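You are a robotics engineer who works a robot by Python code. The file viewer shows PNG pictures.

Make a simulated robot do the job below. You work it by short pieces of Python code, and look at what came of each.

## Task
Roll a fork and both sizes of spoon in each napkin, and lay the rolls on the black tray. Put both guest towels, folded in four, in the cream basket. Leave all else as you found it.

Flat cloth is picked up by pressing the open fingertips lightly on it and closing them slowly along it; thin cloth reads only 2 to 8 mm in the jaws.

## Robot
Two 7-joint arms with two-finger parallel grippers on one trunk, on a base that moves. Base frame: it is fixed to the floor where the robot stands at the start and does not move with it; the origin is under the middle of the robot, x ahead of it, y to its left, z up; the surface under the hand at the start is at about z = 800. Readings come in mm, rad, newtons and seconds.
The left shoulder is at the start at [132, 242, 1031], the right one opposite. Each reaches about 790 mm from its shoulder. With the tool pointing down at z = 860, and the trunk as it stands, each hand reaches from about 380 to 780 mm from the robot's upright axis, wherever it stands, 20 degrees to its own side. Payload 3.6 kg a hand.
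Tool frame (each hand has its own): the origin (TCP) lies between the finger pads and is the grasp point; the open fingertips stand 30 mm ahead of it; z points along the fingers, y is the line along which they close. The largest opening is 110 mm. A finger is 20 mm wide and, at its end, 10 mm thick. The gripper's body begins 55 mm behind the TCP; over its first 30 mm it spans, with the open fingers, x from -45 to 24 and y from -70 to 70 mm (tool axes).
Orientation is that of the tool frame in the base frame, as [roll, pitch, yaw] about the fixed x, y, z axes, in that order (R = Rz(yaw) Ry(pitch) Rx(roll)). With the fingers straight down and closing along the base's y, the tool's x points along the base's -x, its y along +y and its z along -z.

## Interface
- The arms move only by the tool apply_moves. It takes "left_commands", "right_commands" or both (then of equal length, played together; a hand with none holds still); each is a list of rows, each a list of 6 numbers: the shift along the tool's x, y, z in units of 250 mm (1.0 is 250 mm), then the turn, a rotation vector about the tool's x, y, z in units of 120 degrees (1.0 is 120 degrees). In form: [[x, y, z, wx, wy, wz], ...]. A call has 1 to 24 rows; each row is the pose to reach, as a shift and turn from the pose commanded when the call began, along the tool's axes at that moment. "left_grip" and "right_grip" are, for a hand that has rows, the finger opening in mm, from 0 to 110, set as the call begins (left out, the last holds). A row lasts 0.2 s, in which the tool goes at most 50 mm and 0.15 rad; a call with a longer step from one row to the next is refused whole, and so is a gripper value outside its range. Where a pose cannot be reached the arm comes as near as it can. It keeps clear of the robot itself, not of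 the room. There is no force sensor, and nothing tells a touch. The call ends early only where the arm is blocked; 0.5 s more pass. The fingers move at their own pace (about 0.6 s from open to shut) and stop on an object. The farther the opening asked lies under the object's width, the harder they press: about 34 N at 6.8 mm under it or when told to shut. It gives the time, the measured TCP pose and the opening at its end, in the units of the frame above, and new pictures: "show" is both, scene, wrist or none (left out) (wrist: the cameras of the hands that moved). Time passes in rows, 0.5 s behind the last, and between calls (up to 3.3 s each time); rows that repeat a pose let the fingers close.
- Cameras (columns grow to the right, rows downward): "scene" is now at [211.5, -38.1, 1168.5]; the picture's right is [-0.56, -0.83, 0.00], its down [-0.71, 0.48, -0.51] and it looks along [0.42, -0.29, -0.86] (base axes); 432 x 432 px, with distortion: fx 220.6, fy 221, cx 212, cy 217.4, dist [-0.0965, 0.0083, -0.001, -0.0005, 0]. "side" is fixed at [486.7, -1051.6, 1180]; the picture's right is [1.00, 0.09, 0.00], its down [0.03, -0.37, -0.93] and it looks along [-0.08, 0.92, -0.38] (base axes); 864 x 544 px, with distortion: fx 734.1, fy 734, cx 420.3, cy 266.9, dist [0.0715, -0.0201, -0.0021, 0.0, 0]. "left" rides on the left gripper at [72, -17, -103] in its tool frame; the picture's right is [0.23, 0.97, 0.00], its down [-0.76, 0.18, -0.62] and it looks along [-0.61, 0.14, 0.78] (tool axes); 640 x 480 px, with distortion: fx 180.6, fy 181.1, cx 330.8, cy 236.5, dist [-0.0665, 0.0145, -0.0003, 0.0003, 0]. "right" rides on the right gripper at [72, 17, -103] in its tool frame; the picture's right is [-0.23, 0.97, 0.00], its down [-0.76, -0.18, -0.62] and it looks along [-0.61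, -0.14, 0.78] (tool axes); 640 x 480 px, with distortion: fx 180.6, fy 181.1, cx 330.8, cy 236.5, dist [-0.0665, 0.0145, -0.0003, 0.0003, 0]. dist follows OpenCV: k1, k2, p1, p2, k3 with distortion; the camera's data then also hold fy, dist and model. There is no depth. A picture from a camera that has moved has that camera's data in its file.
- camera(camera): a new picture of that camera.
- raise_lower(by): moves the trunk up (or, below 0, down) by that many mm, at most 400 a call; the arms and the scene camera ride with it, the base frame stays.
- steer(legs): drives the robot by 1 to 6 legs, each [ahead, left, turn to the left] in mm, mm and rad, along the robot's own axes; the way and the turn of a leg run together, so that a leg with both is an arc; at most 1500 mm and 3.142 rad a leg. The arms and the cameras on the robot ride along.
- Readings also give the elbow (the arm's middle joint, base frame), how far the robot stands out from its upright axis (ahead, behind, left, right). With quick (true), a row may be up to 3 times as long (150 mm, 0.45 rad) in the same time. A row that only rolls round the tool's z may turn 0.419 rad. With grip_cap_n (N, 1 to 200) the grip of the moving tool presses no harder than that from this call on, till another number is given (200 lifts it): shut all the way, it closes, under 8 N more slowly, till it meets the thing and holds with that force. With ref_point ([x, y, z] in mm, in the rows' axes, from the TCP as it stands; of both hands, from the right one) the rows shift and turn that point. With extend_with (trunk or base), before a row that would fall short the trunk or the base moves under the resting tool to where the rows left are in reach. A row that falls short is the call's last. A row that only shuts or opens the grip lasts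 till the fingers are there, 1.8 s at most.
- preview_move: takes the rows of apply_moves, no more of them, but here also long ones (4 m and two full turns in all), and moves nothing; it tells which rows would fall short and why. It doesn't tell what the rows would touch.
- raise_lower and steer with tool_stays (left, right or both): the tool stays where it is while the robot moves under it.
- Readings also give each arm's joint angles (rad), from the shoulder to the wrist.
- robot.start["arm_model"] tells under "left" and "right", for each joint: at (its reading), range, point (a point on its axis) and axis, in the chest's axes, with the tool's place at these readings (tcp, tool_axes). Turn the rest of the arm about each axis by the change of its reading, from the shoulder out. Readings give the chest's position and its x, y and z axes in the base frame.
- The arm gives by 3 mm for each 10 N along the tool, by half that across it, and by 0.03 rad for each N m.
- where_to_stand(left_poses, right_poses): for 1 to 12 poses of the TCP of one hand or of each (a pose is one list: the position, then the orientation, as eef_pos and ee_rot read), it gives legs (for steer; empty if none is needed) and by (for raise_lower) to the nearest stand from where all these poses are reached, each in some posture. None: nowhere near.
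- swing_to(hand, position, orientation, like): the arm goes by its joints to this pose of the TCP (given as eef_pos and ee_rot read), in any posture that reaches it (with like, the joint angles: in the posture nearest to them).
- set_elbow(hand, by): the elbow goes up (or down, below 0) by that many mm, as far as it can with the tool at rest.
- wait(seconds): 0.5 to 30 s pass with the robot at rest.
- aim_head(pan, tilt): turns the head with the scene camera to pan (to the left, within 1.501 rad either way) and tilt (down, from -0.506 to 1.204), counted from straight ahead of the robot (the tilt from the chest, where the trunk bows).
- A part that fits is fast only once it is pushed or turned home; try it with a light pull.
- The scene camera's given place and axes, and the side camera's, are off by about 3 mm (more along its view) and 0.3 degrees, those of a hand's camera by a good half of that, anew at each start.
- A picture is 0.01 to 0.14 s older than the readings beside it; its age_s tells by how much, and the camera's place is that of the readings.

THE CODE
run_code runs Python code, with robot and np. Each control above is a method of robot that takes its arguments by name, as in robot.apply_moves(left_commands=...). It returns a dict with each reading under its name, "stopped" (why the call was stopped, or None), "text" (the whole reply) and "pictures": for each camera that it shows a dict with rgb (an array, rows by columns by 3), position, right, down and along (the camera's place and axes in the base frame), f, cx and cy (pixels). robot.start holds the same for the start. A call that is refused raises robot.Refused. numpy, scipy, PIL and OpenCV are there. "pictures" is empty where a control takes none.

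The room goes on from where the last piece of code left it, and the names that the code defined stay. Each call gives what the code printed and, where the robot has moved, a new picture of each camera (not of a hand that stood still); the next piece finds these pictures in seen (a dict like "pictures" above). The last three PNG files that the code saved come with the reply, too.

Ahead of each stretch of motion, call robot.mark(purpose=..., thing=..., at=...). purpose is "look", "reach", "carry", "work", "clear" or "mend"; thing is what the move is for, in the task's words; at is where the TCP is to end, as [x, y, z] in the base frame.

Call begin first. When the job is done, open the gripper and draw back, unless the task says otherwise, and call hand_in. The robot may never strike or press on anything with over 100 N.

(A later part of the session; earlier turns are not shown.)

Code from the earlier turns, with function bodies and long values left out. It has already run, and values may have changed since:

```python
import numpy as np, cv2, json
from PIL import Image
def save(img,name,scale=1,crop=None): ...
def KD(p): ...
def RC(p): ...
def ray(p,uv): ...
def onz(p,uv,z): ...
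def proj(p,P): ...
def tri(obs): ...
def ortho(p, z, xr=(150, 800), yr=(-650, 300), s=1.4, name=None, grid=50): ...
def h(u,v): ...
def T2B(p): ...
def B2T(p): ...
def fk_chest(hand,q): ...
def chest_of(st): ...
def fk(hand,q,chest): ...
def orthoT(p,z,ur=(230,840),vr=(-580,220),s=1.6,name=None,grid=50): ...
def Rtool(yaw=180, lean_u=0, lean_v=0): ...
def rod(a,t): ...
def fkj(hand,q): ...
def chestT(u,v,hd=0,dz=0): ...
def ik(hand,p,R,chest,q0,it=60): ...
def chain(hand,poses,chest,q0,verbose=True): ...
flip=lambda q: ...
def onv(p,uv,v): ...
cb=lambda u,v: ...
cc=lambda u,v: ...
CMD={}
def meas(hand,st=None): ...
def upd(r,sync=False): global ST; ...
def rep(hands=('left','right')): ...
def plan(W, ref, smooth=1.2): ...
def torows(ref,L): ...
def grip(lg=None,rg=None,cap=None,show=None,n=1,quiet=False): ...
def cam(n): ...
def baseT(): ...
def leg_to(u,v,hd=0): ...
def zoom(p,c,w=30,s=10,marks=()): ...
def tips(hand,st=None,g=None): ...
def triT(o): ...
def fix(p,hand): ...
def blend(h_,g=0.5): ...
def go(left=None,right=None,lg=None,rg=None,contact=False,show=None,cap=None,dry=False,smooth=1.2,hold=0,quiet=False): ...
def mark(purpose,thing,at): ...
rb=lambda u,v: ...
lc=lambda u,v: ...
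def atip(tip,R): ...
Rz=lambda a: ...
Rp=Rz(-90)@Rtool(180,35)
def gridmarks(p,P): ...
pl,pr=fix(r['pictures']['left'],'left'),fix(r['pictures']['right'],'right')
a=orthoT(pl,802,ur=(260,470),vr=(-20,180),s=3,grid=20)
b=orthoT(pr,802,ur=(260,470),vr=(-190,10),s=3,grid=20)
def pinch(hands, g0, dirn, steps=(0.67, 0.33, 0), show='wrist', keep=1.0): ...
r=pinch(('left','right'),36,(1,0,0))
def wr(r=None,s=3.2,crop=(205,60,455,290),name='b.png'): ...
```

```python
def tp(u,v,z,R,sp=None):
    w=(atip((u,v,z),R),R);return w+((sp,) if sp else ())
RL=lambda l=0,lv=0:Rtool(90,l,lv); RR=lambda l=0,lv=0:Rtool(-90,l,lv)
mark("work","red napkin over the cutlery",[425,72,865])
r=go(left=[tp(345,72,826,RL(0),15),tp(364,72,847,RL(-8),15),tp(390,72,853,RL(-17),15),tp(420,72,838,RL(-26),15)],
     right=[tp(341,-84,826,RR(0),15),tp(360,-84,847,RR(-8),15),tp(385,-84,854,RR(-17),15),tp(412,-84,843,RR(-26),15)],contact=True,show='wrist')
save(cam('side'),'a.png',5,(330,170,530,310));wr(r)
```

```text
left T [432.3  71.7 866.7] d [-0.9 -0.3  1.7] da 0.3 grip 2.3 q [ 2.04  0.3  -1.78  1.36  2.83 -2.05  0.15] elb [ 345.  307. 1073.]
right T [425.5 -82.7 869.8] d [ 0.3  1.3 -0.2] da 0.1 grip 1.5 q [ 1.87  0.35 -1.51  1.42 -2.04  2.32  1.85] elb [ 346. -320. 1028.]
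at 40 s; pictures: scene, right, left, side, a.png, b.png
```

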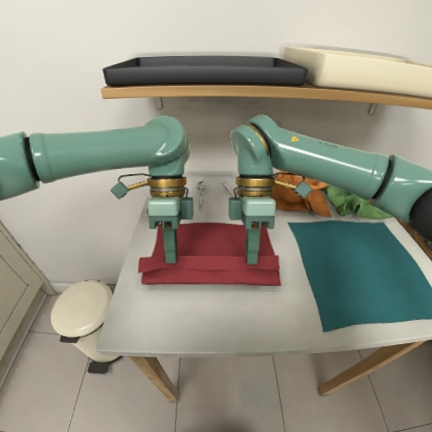

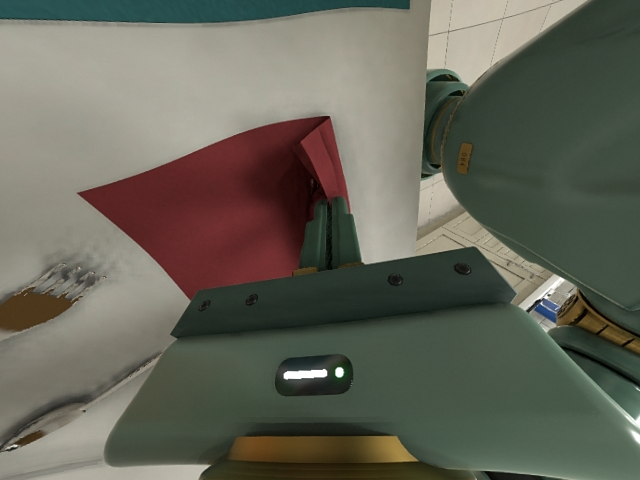

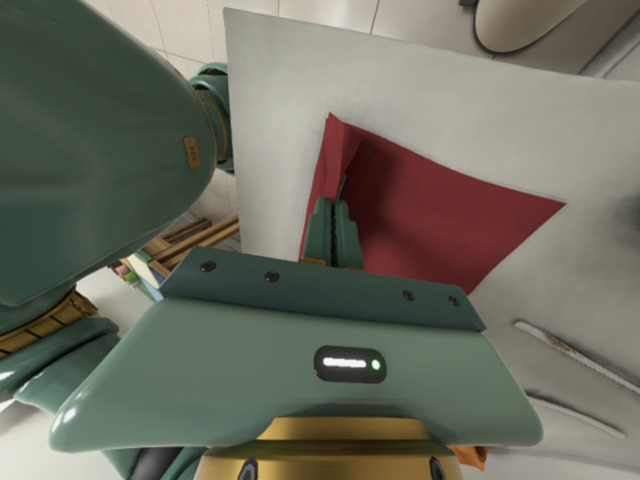

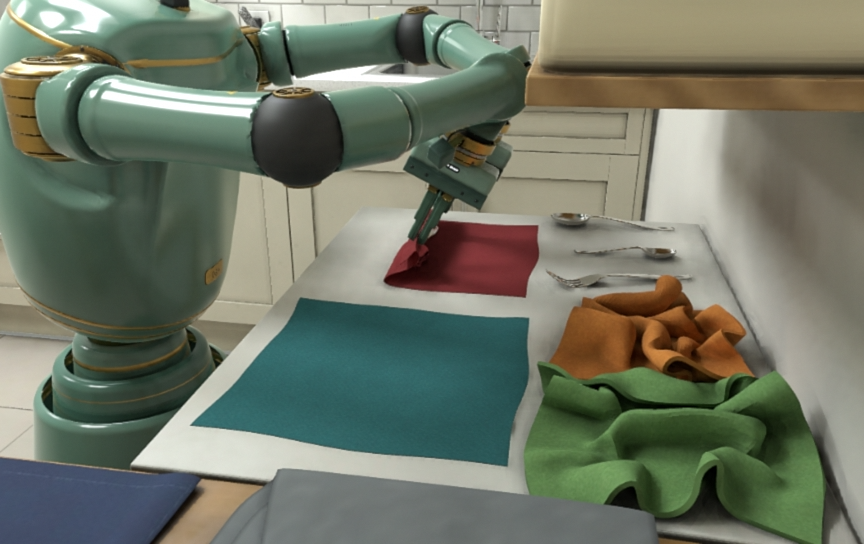

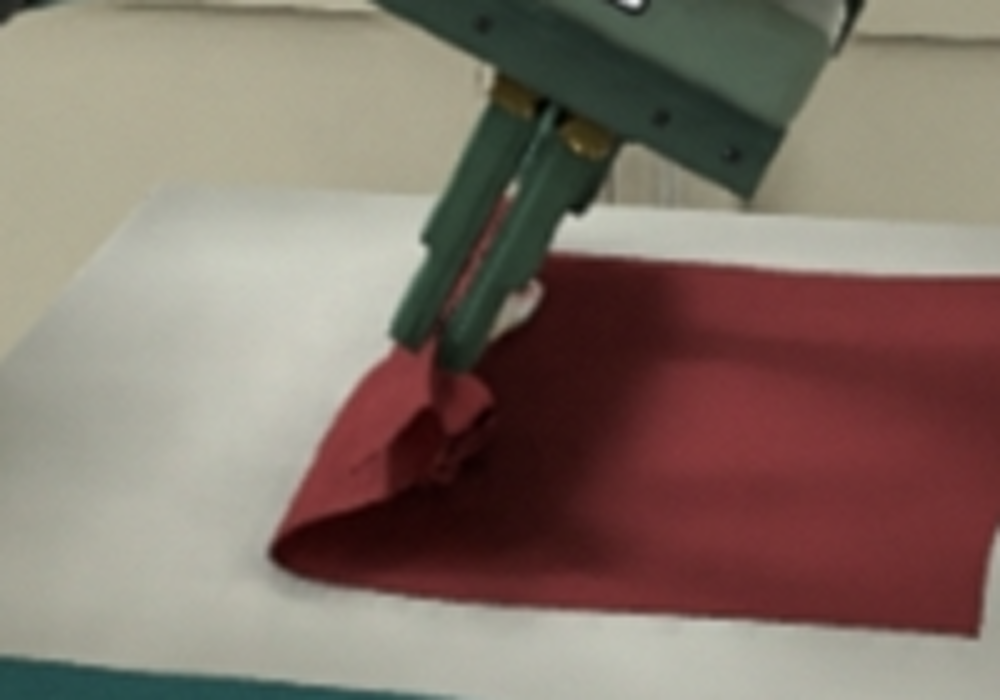

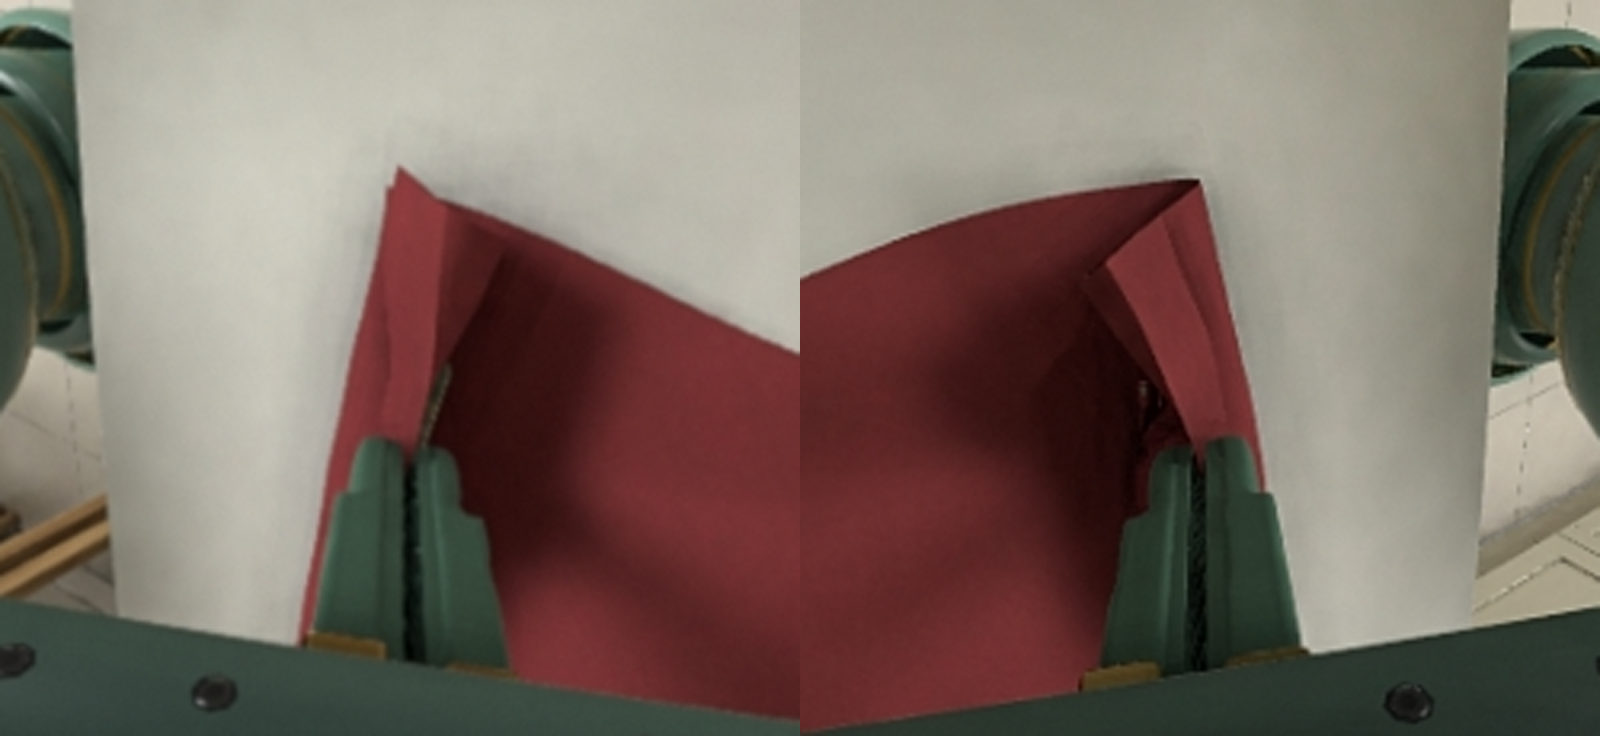

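```python
r=go(left=[tp(440,72,822,RL(-24),10)],right=[tp(430,-84,833,RR(-27),10)],show='wrist')
save(cam('side'),'c.png',5,(330,170,530,310))
mark("clear","red napkin",[450,72,880])
grip(lg=16,rg=16)
r=go(left=[tp(452,72,832,RL(-20),15),tp(462,72,850,RL(-10),25)],right=[tp(443,-84,840,RR(-22),15),tp(456,-84,853,RR(-10),25)],show='wrist')
save(cam('side'),'a.png',5,(330,170,530,310));wr(r,s=2.6,crop=(180,60,480,290))
```

```text
left T [452.9  70.9 849.3] d [ 0.7 -1.1 -0.1] da 0.2 grip 2.3 q [ 2.    0.26 -1.78  1.28  2.76 -2.05  0.1 ] elb [ 348.  295. 1061.]
right T [443.9 -85.1 860.4] d [ 0.3 -1.1  0.7] da 0.1 grip 1.5 q [ 1.87  0.3  -1.55  1.29 -2.04  2.32  1.76] elb [ 344. -309. 1027.]
left T [452.8  70.8 848.7] d [ 0.6 -1.2 -0.7] da 0.3 grip 16.1 q [ 2.    0.26 -1.78  1.27  2.76 -2.05  0.1 ] elb [ 350.  295. 1061.]
right T [443.6 -85.2 860.7] d [-0.  -1.2  1. ] da 0.2 grip 15.9 q [ 1.87  0.3  -1.55  1.3  -2.04  2.32  1.76] elb [ 344. -308. 1028.]
left T [467.   71.1 879. ] d [-0.2 -0.9 -0.5] da 0.5 grip 16.1 q [ 2.07  0.33 -1.72  1.44  2.52 -1.92  0.14] elb [ 342.  314. 1077.]
right T [462.6 -85.3 884. ] d [ 1.4 -1.3  1.5] da 0.2 grip 15.9 q [ 1.91  0.37 -1.48  1.48 -2.16  2.18  1.94] elb [ 342. -326. 1042.]
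at 43 s; pictures: scene, right, left, side, c.png, a.png, b.png
```

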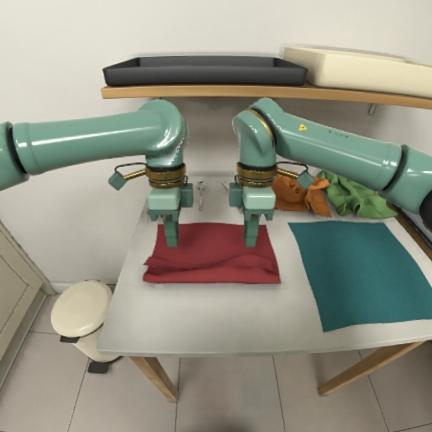

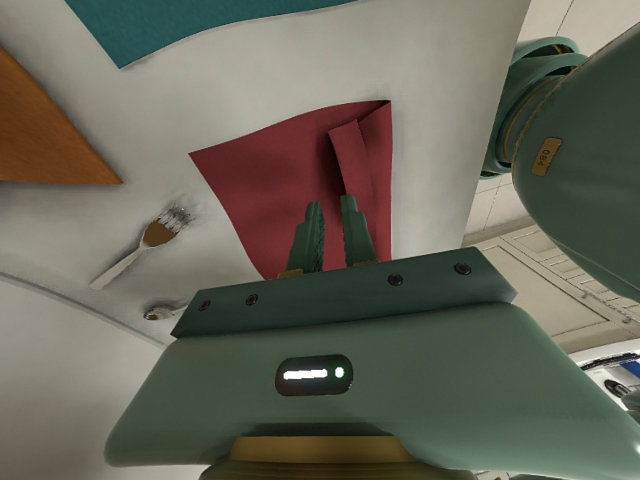

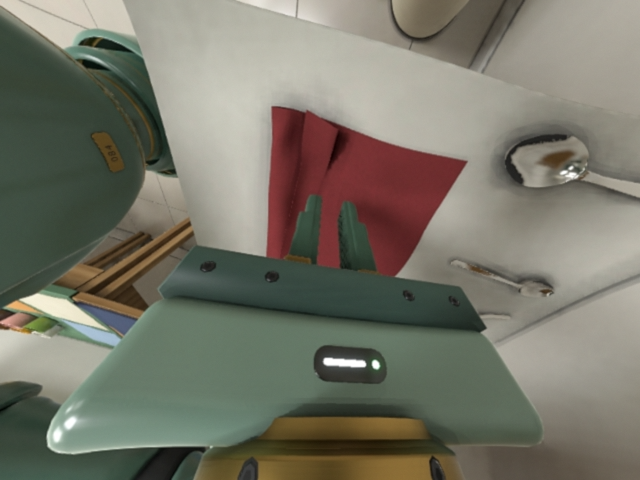

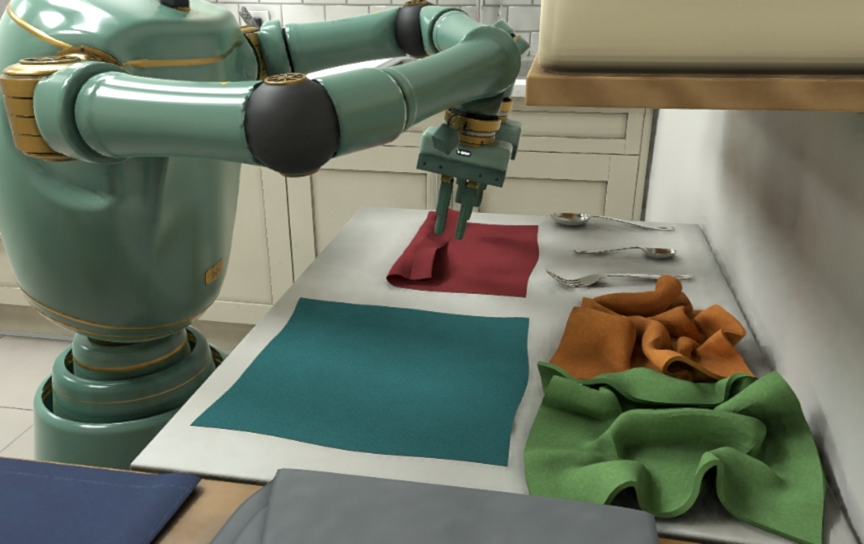

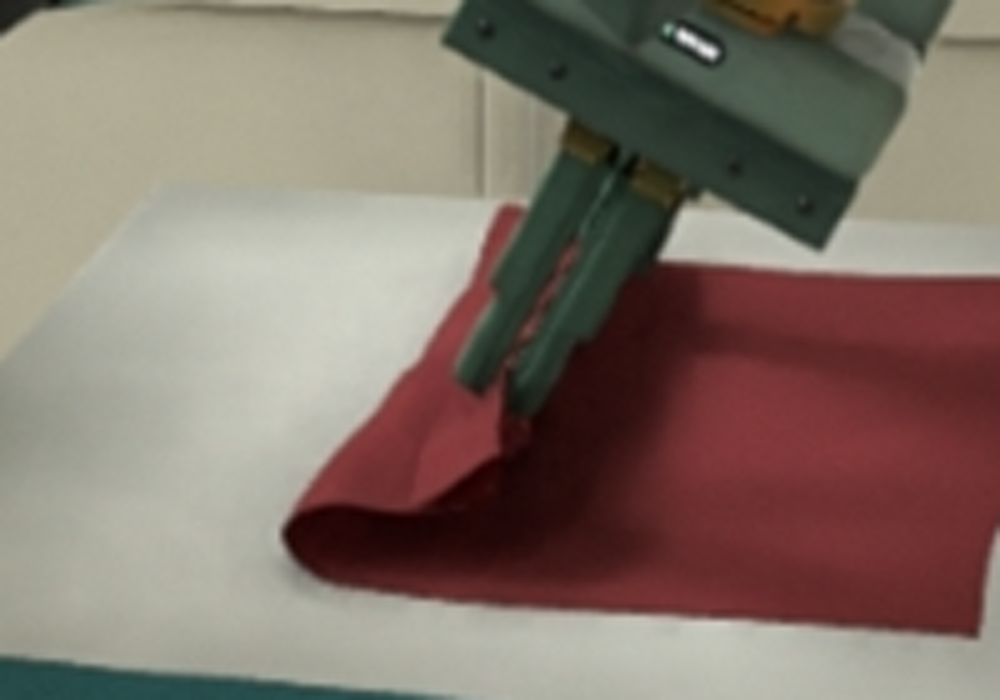

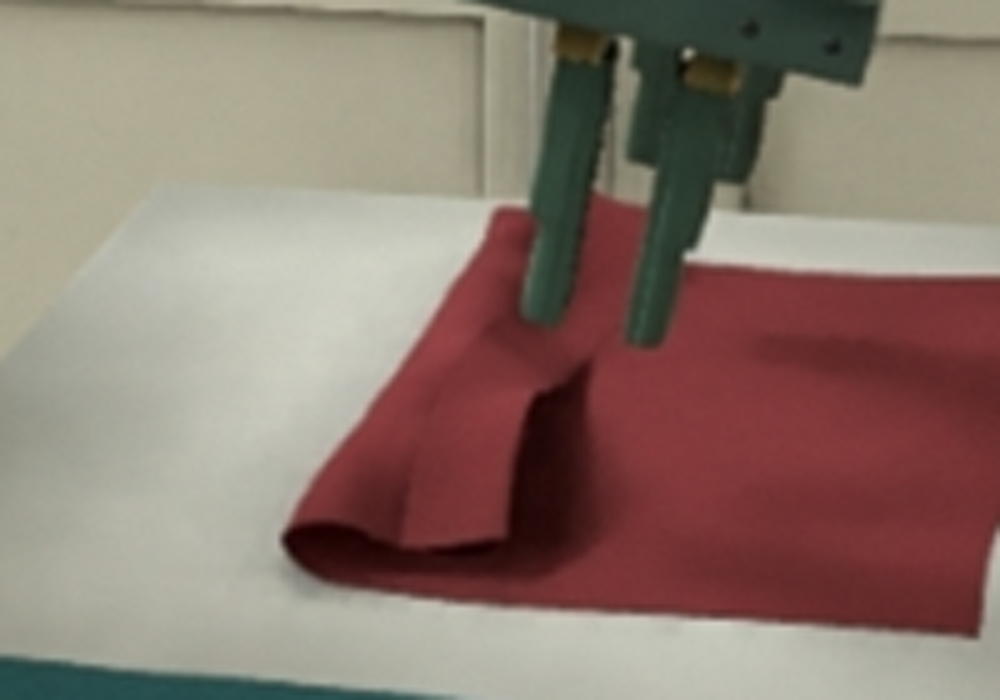

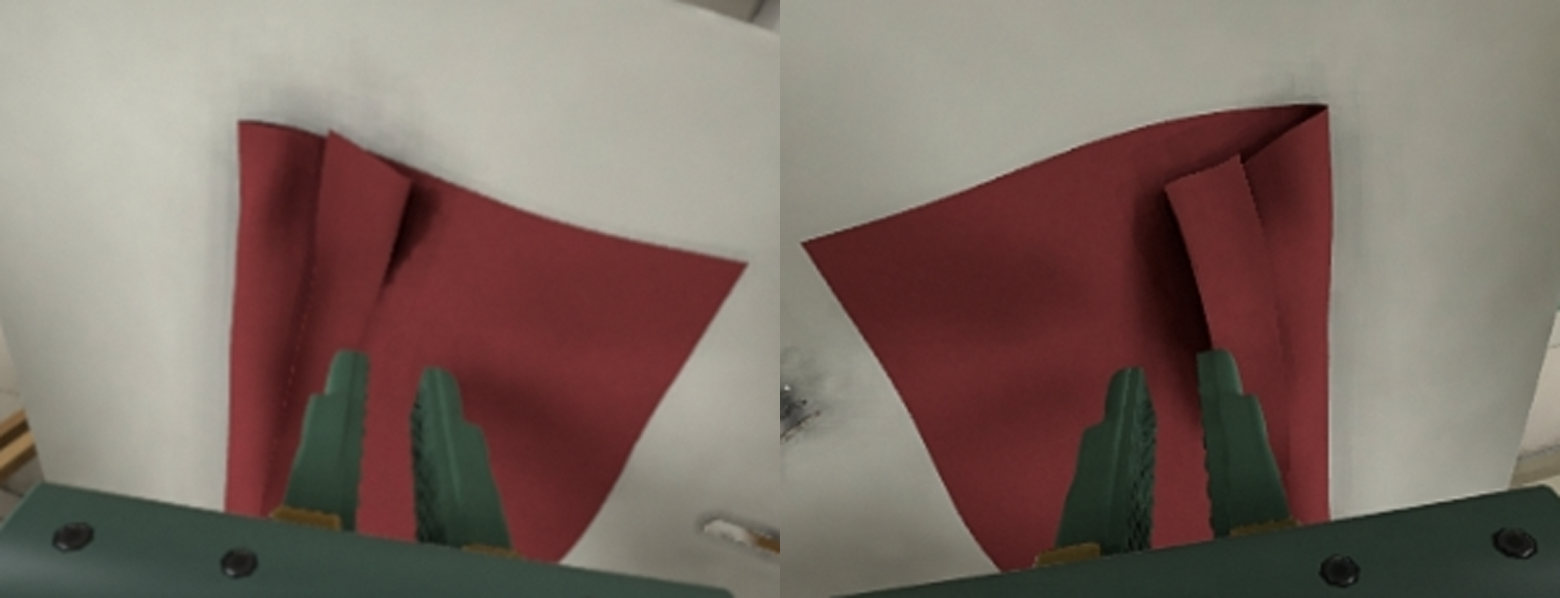

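```python
pl,pr=fix(seen['left'],'left'),fix(seen['right'],'right')
a=orthoT(pl,802,ur=(350,610),vr=(-20,180),s=3,grid=20);b=orthoT(pr,802,ur=(350,610),vr=(-190,10),s=3,grid=20)
Image.fromarray(np.hstack([a,b])).save('a.png');save(seen['scene'],'c.png',6,(130,205,300,305))
```

```text
at 43 s; pictures: a.png, c.png
```

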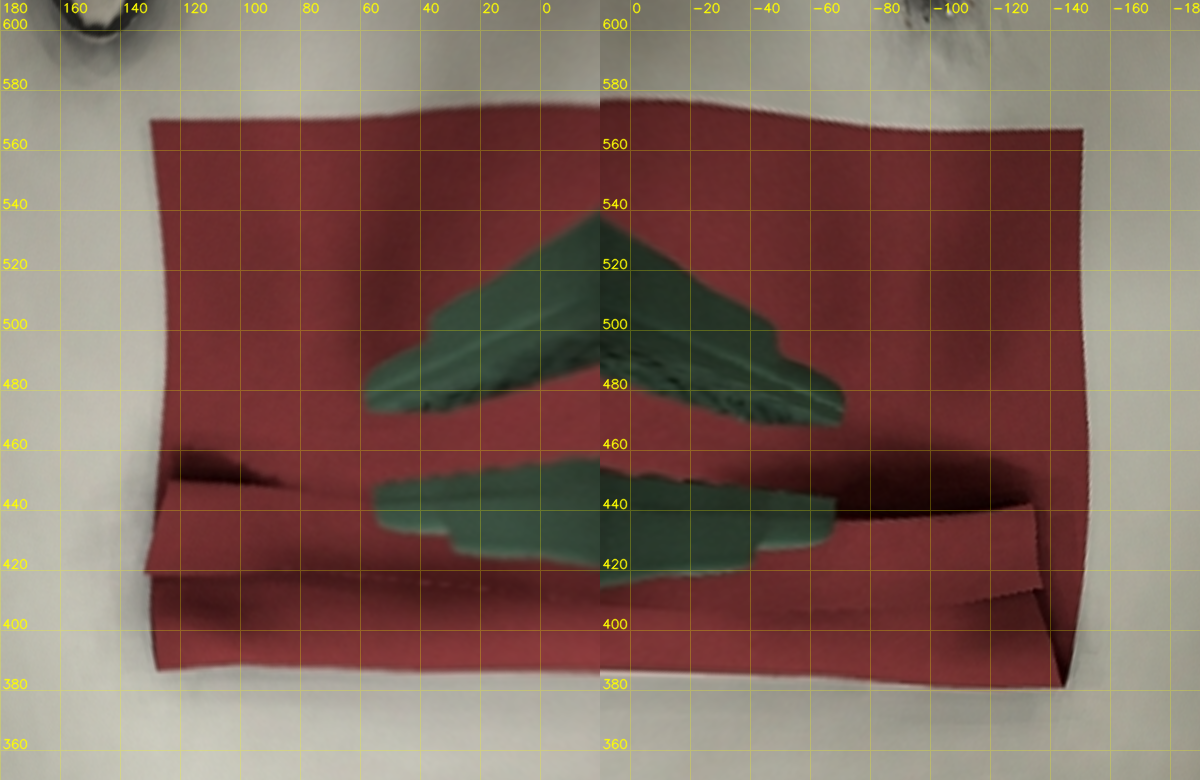

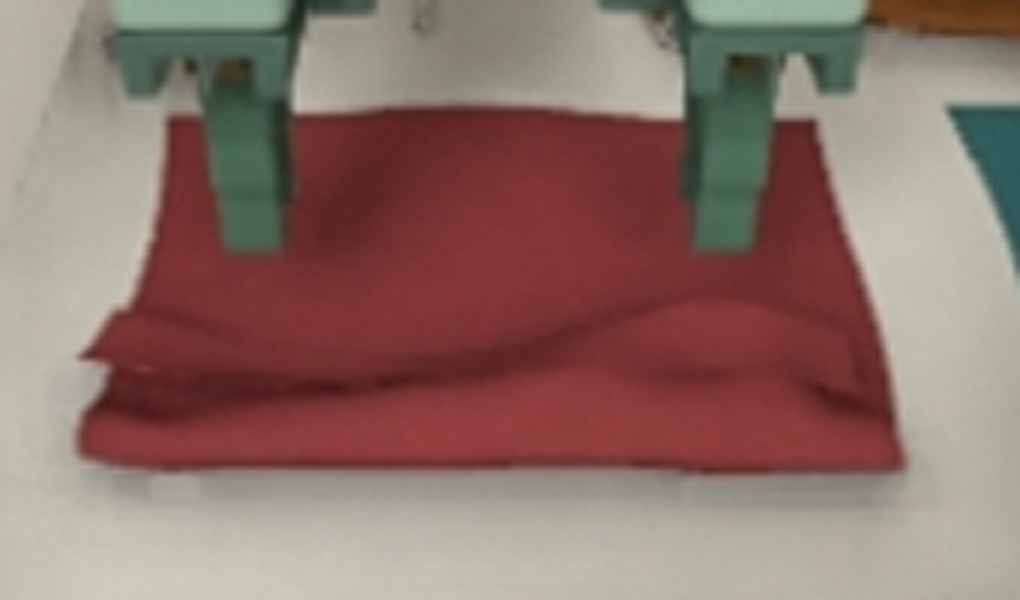

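```python
mark("reach","far edge of the red napkin",[550,72,831])
go(left=[((515,72,858),RL(0),35),((551,72,843),RL(0),25),((551,72,829.3),RL(0),7)],right=[((512,-84,858),RR(0),35),((547.5,-84,843),RR(0),25),((547.5,-84,829.3),RR(0),7)],lg=28,rg=28,show='wrist')
wr(name='c.png')
mark("work","far edge of the red napkin",[539,72,831])
r=pinch(('left','right'),28,(-1,0,0),steps=(0.55,0))
save(cam('side'),'a.png',5,(370,170,590,310));wr(r)
```

```text
left T [552.   73.2 831.4] d [1.  1.2 2.1] da 0.2 grip 28.3 q [ 1.92  0.23 -1.67  1.14  2.21 -1.82 -0.09] elb [ 352.  282. 1037.]
right T [548.6 -83.  831.3] d [1.1 1.  2. ] da 0.3 grip 28.0 q [ 1.83  0.26 -1.51  1.18 -2.27  1.94  1.86] elb [ 349. -294. 1017.]
left T [539.8  73.5 831.7] d [0.8 1.5 2.4] da 0.2 grip 0.2 q [ 1.93  0.26 -1.67  1.22  2.2  -1.8  -0.05] elb [ 348.  289. 1039.]
right T [536.3 -83.5 830.7] d [0.8 0.5 1.4] da 0.6 grip 0.0 q [ 1.83  0.29 -1.5   1.26 -2.28  1.94  1.9 ] elb [ 347. -303. 1014.]
at 47 s; pictures: scene, right, left, side, c.png, a.png, b.png
```

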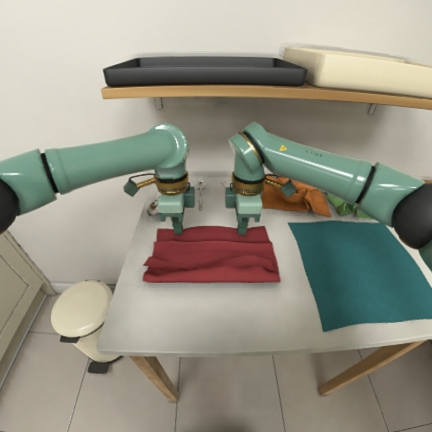

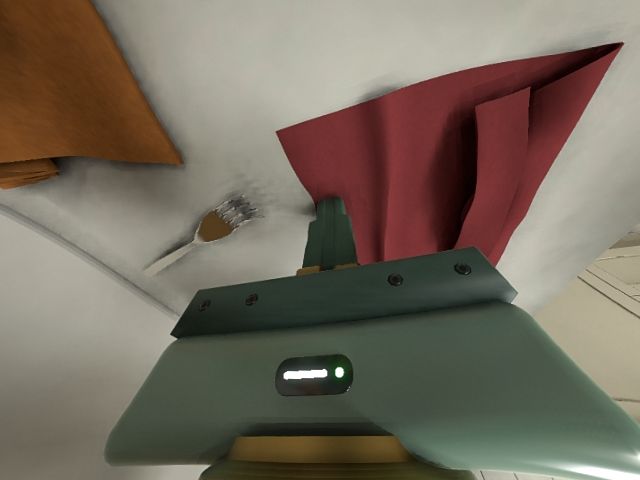

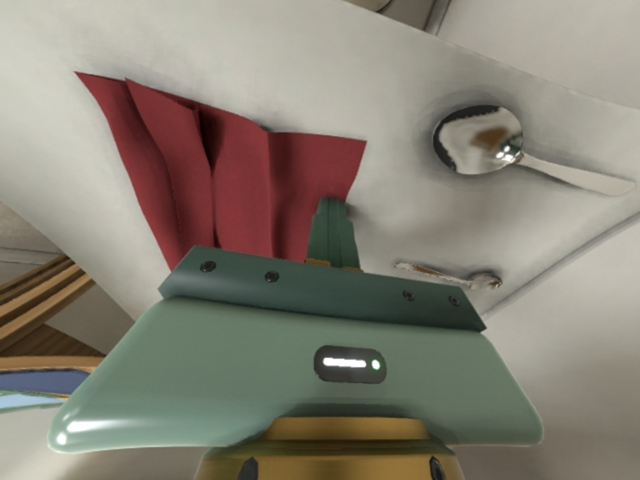

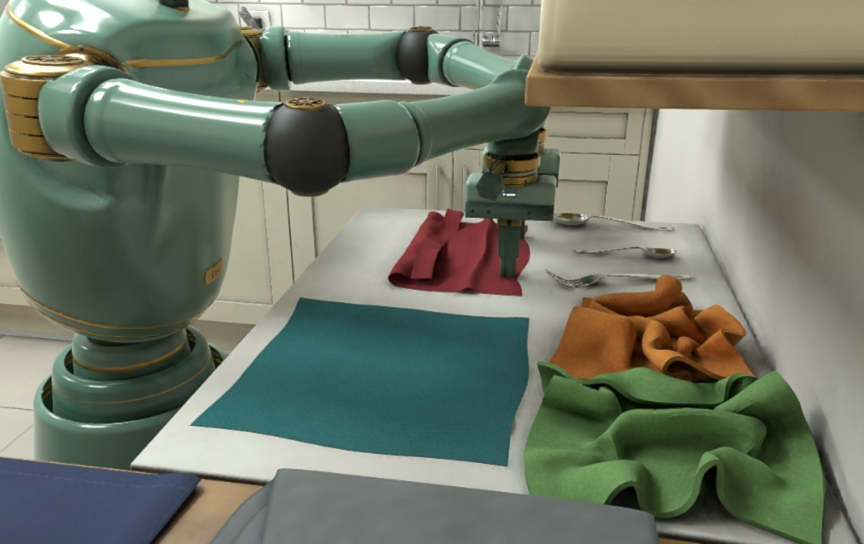

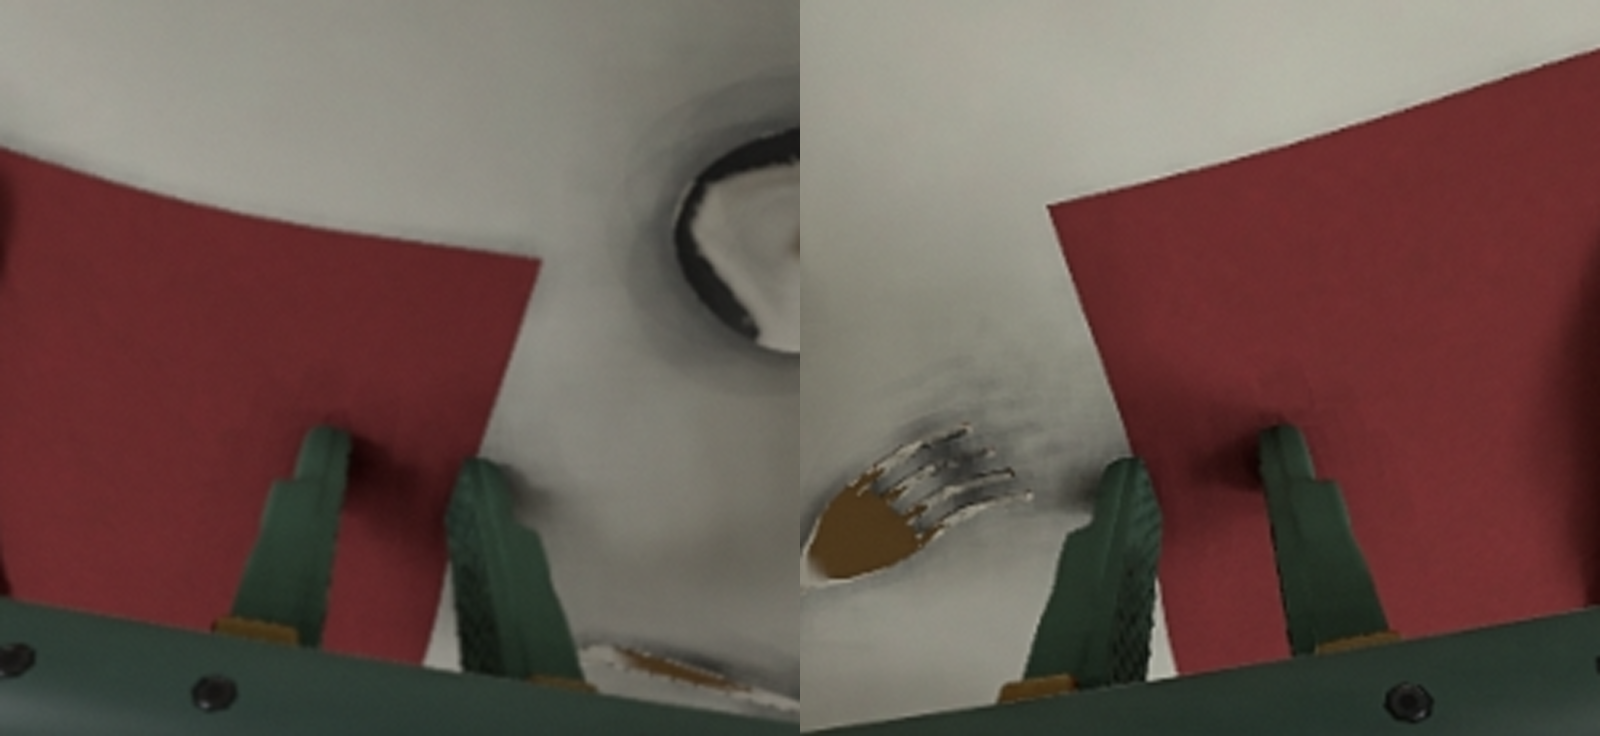

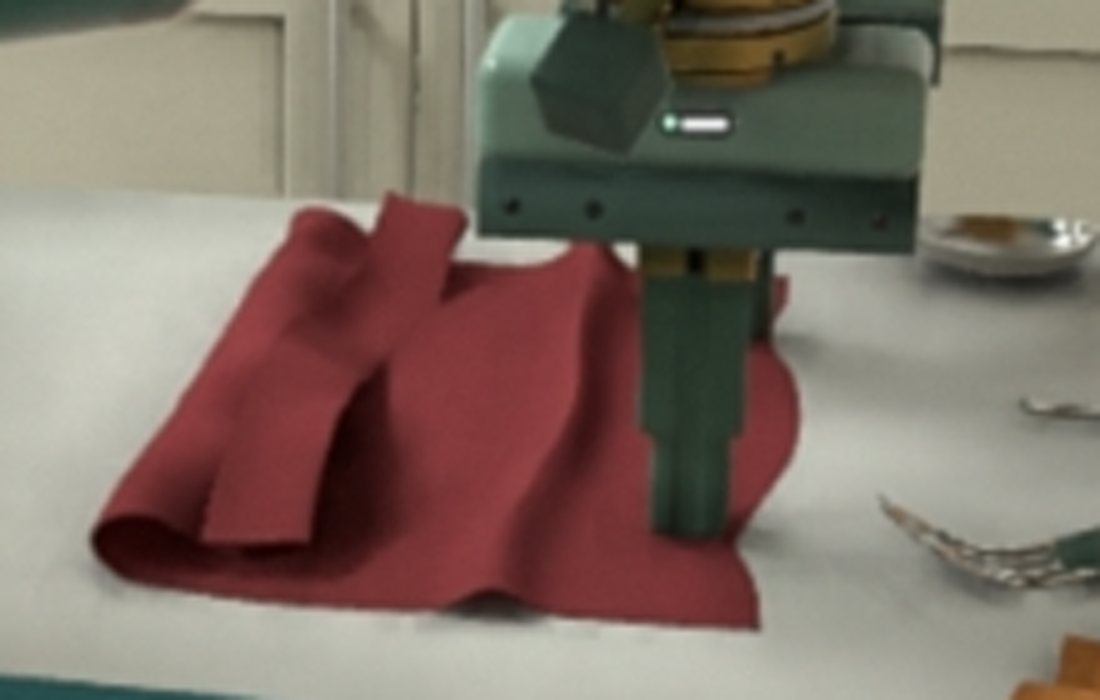

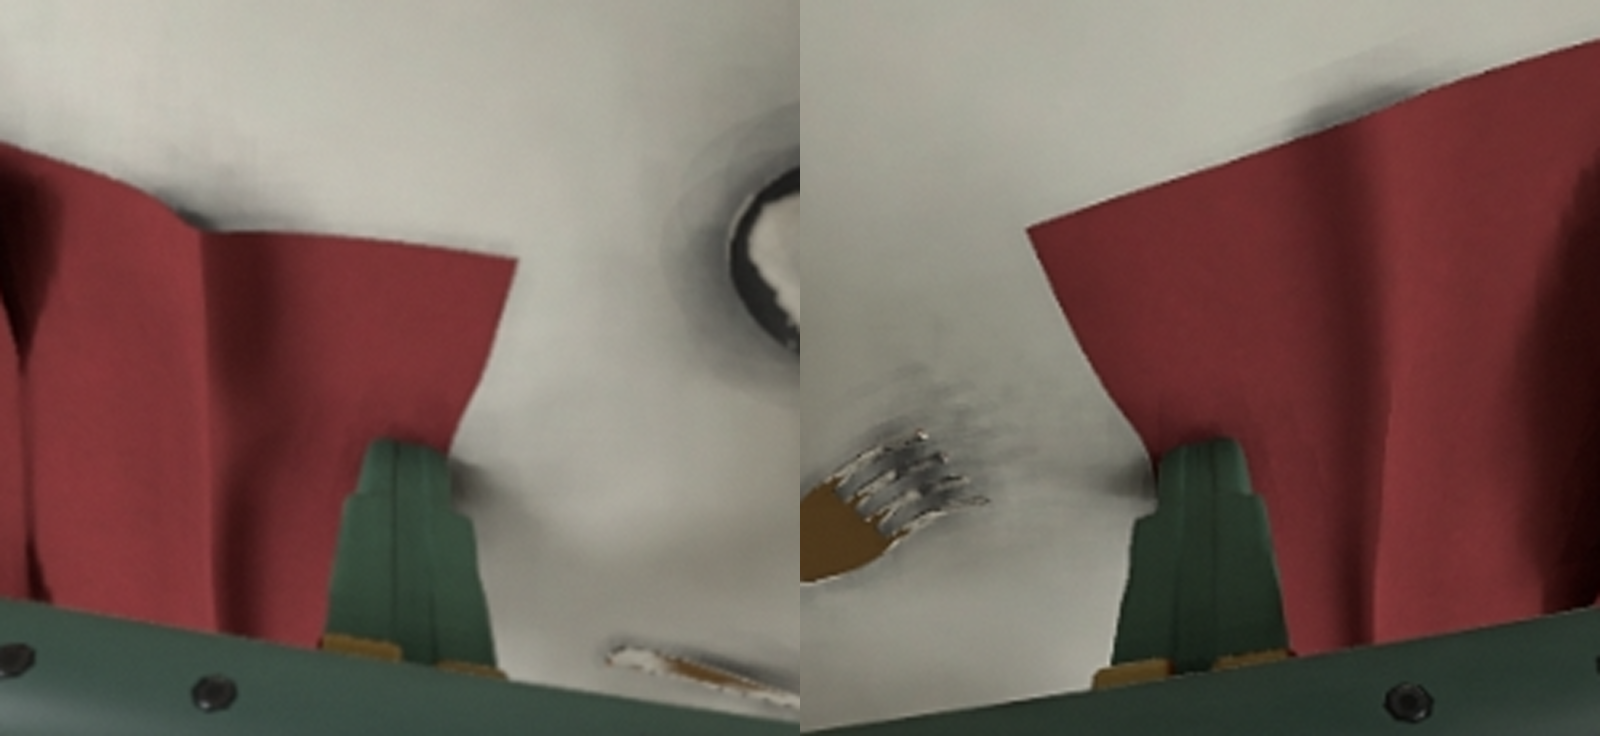

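```python
mark("mend","far edge of the red napkin",[540,72,840])
go(left=[((540,72,840),RL(0),12)],right=[((536,-84,840),RR(0),12)],quiet=True)
r=grip(44,44,show='wrist')
pl,pr=fix(r['pictures']['left'],'left'),fix(r['pictures']['right'],'right')
a=orthoT(pl,802,ur=(420,610),vr=(-20,180),s=3.5,grid=20);b=orthoT(pr,802,ur=(420,610),vr=(-190,10),s=3.5,grid=20)
Image.fromarray(np.hstack([a,b])).save('b.png');save(cam('side'),'a.png',5,(370,170,590,310))
```

```text
left T [540.   71.9 837.9] d [-0.  -0.1 -2.1] da 0.3 grip 44.0 q [ 1.96  0.26 -1.69  1.22  2.24 -1.81 -0.05] elb [ 350.  290. 1048.]
right T [535.7 -85.2 837.7] d [-0.3 -1.2 -2.3] da 0.2 grip 43.6 q [ 1.84  0.29 -1.5   1.26 -2.27  1.96  1.89] elb [ 348. -303. 1019.]
at 49 s; pictures: scene, right, left, side, b.png, a.png
```

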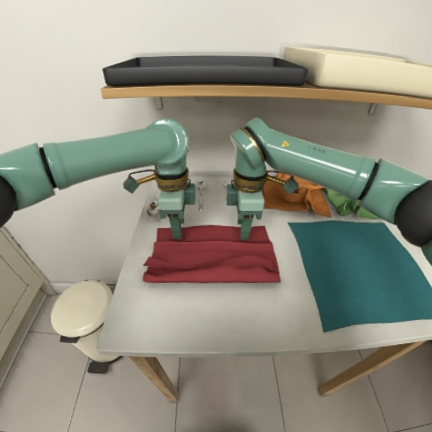

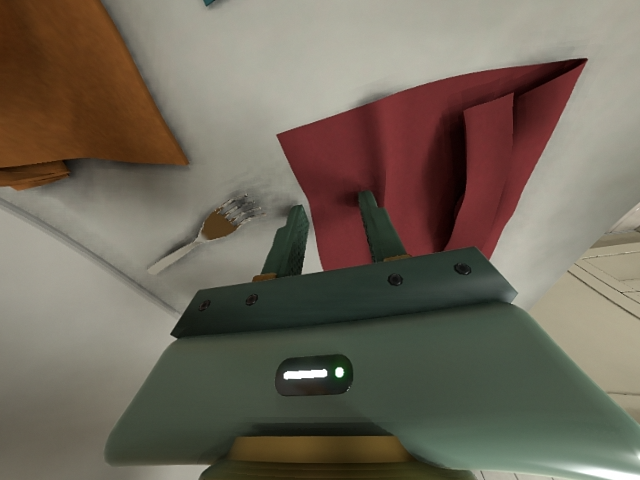

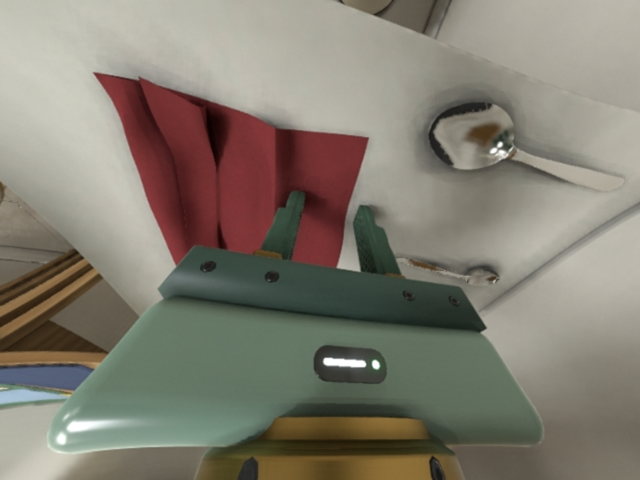

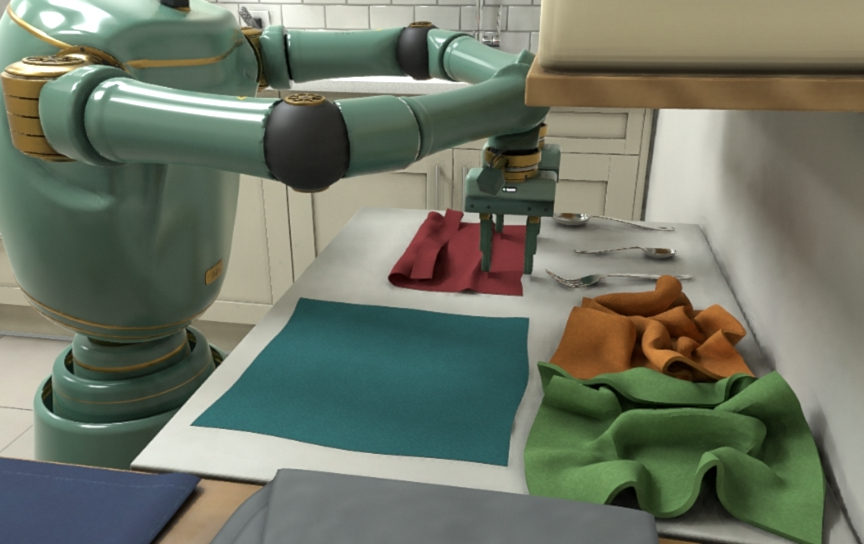

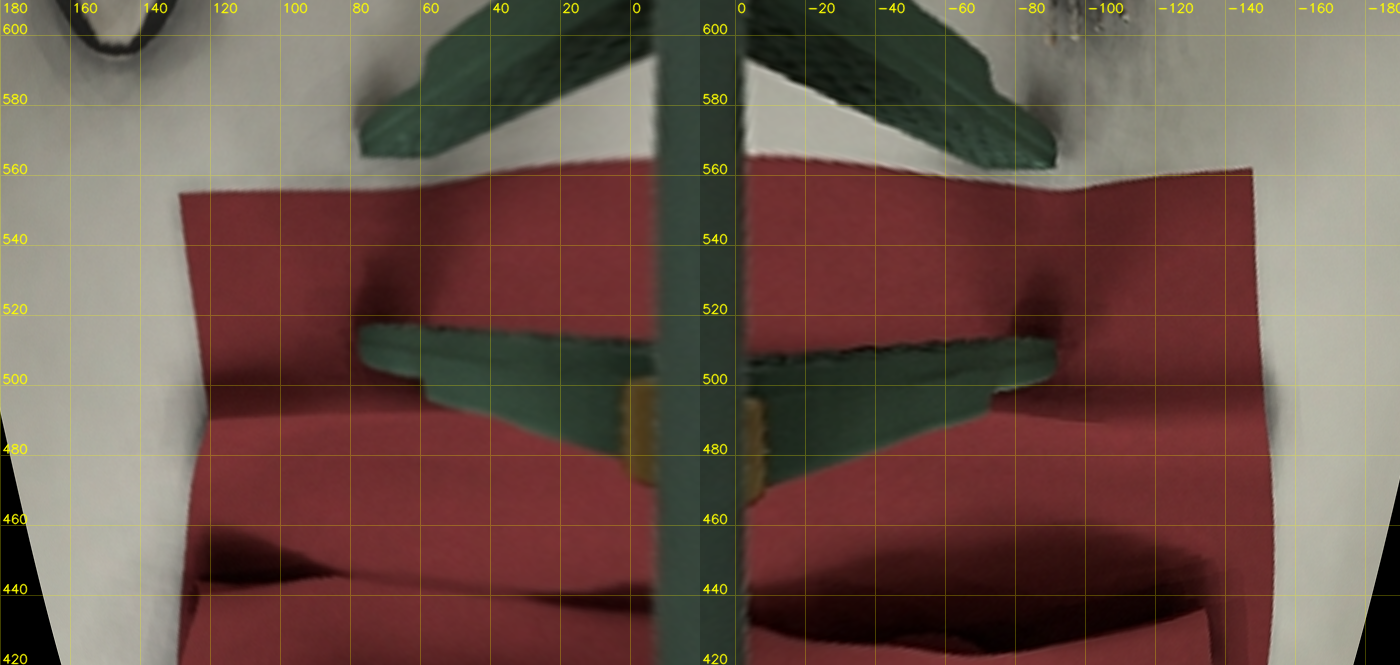

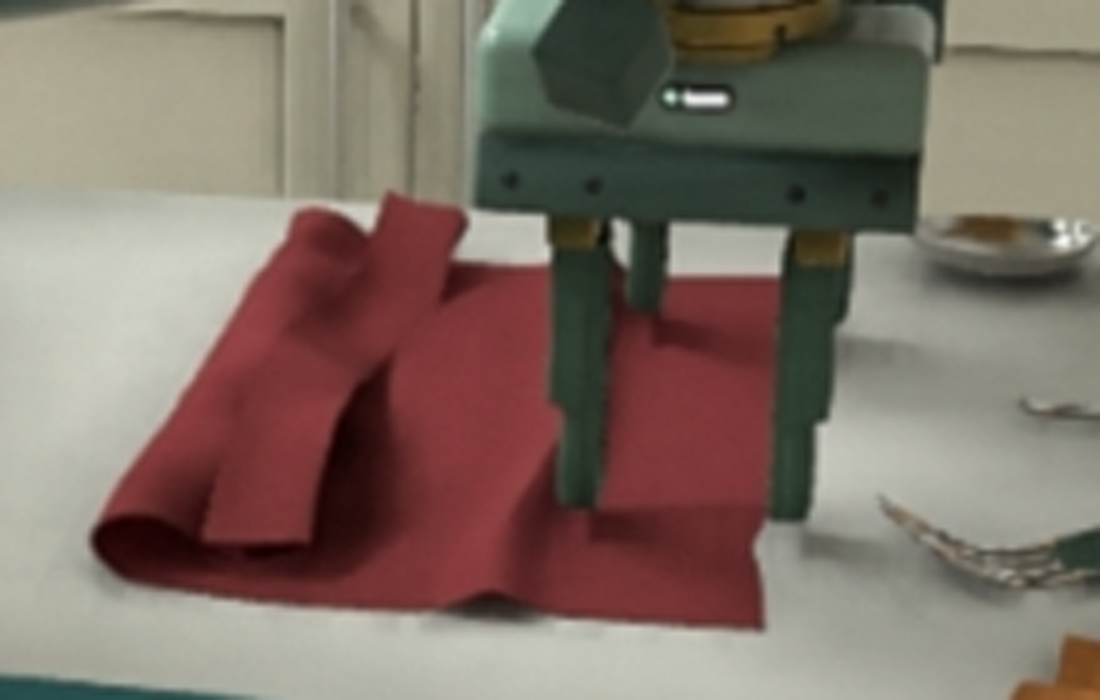

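```python
go(left=[((528,72,836),RL(0),12),((528,72,829.3),RL(0),7)],right=[((528,-84,836),RR(0),12),((528,-84,829.3),RR(0),7)],lg=41,rg=41)
mark("work","far edge of the red napkin",[522,72,831])
r=pinch(('left','right'),41,(-1,0,0),keep=0.3)
save(cam('side'),'a.png',5,(370,170,590,310));wr(r)
```

```text
left T [527.8  70.8 831.1] d [-0.2 -1.2  1.8] da 0.4 grip 40.8 q [ 1.95  0.28 -1.7   1.29  2.21 -1.78 -0.01] elb [ 349.  296. 1046.]
right T [526.6 -85.  831.7] d [-1.4 -1.   2.4] da 0.2 grip 40.8 q [ 1.83  0.31 -1.5   1.31 -2.28  1.95  1.93] elb [ 345. -311. 1013.]
left T [522.5  71.4 831.5] d [ 0.1 -0.6  2.2] da 0.5 grip 1.9 q [ 1.95  0.3  -1.7   1.33  2.21 -1.77  0.01] elb [ 346.  305. 1045.]
right T [523.1 -85.7 831. ] d [ 0.7 -1.7  1.7] da 0.3 grip 1.8 q [ 1.83  0.32 -1.5   1.34 -2.28  1.96  1.95] elb [ 346. -311. 1014.]
at 54 s; pictures: scene, right, left, side, a.png, b.png
```

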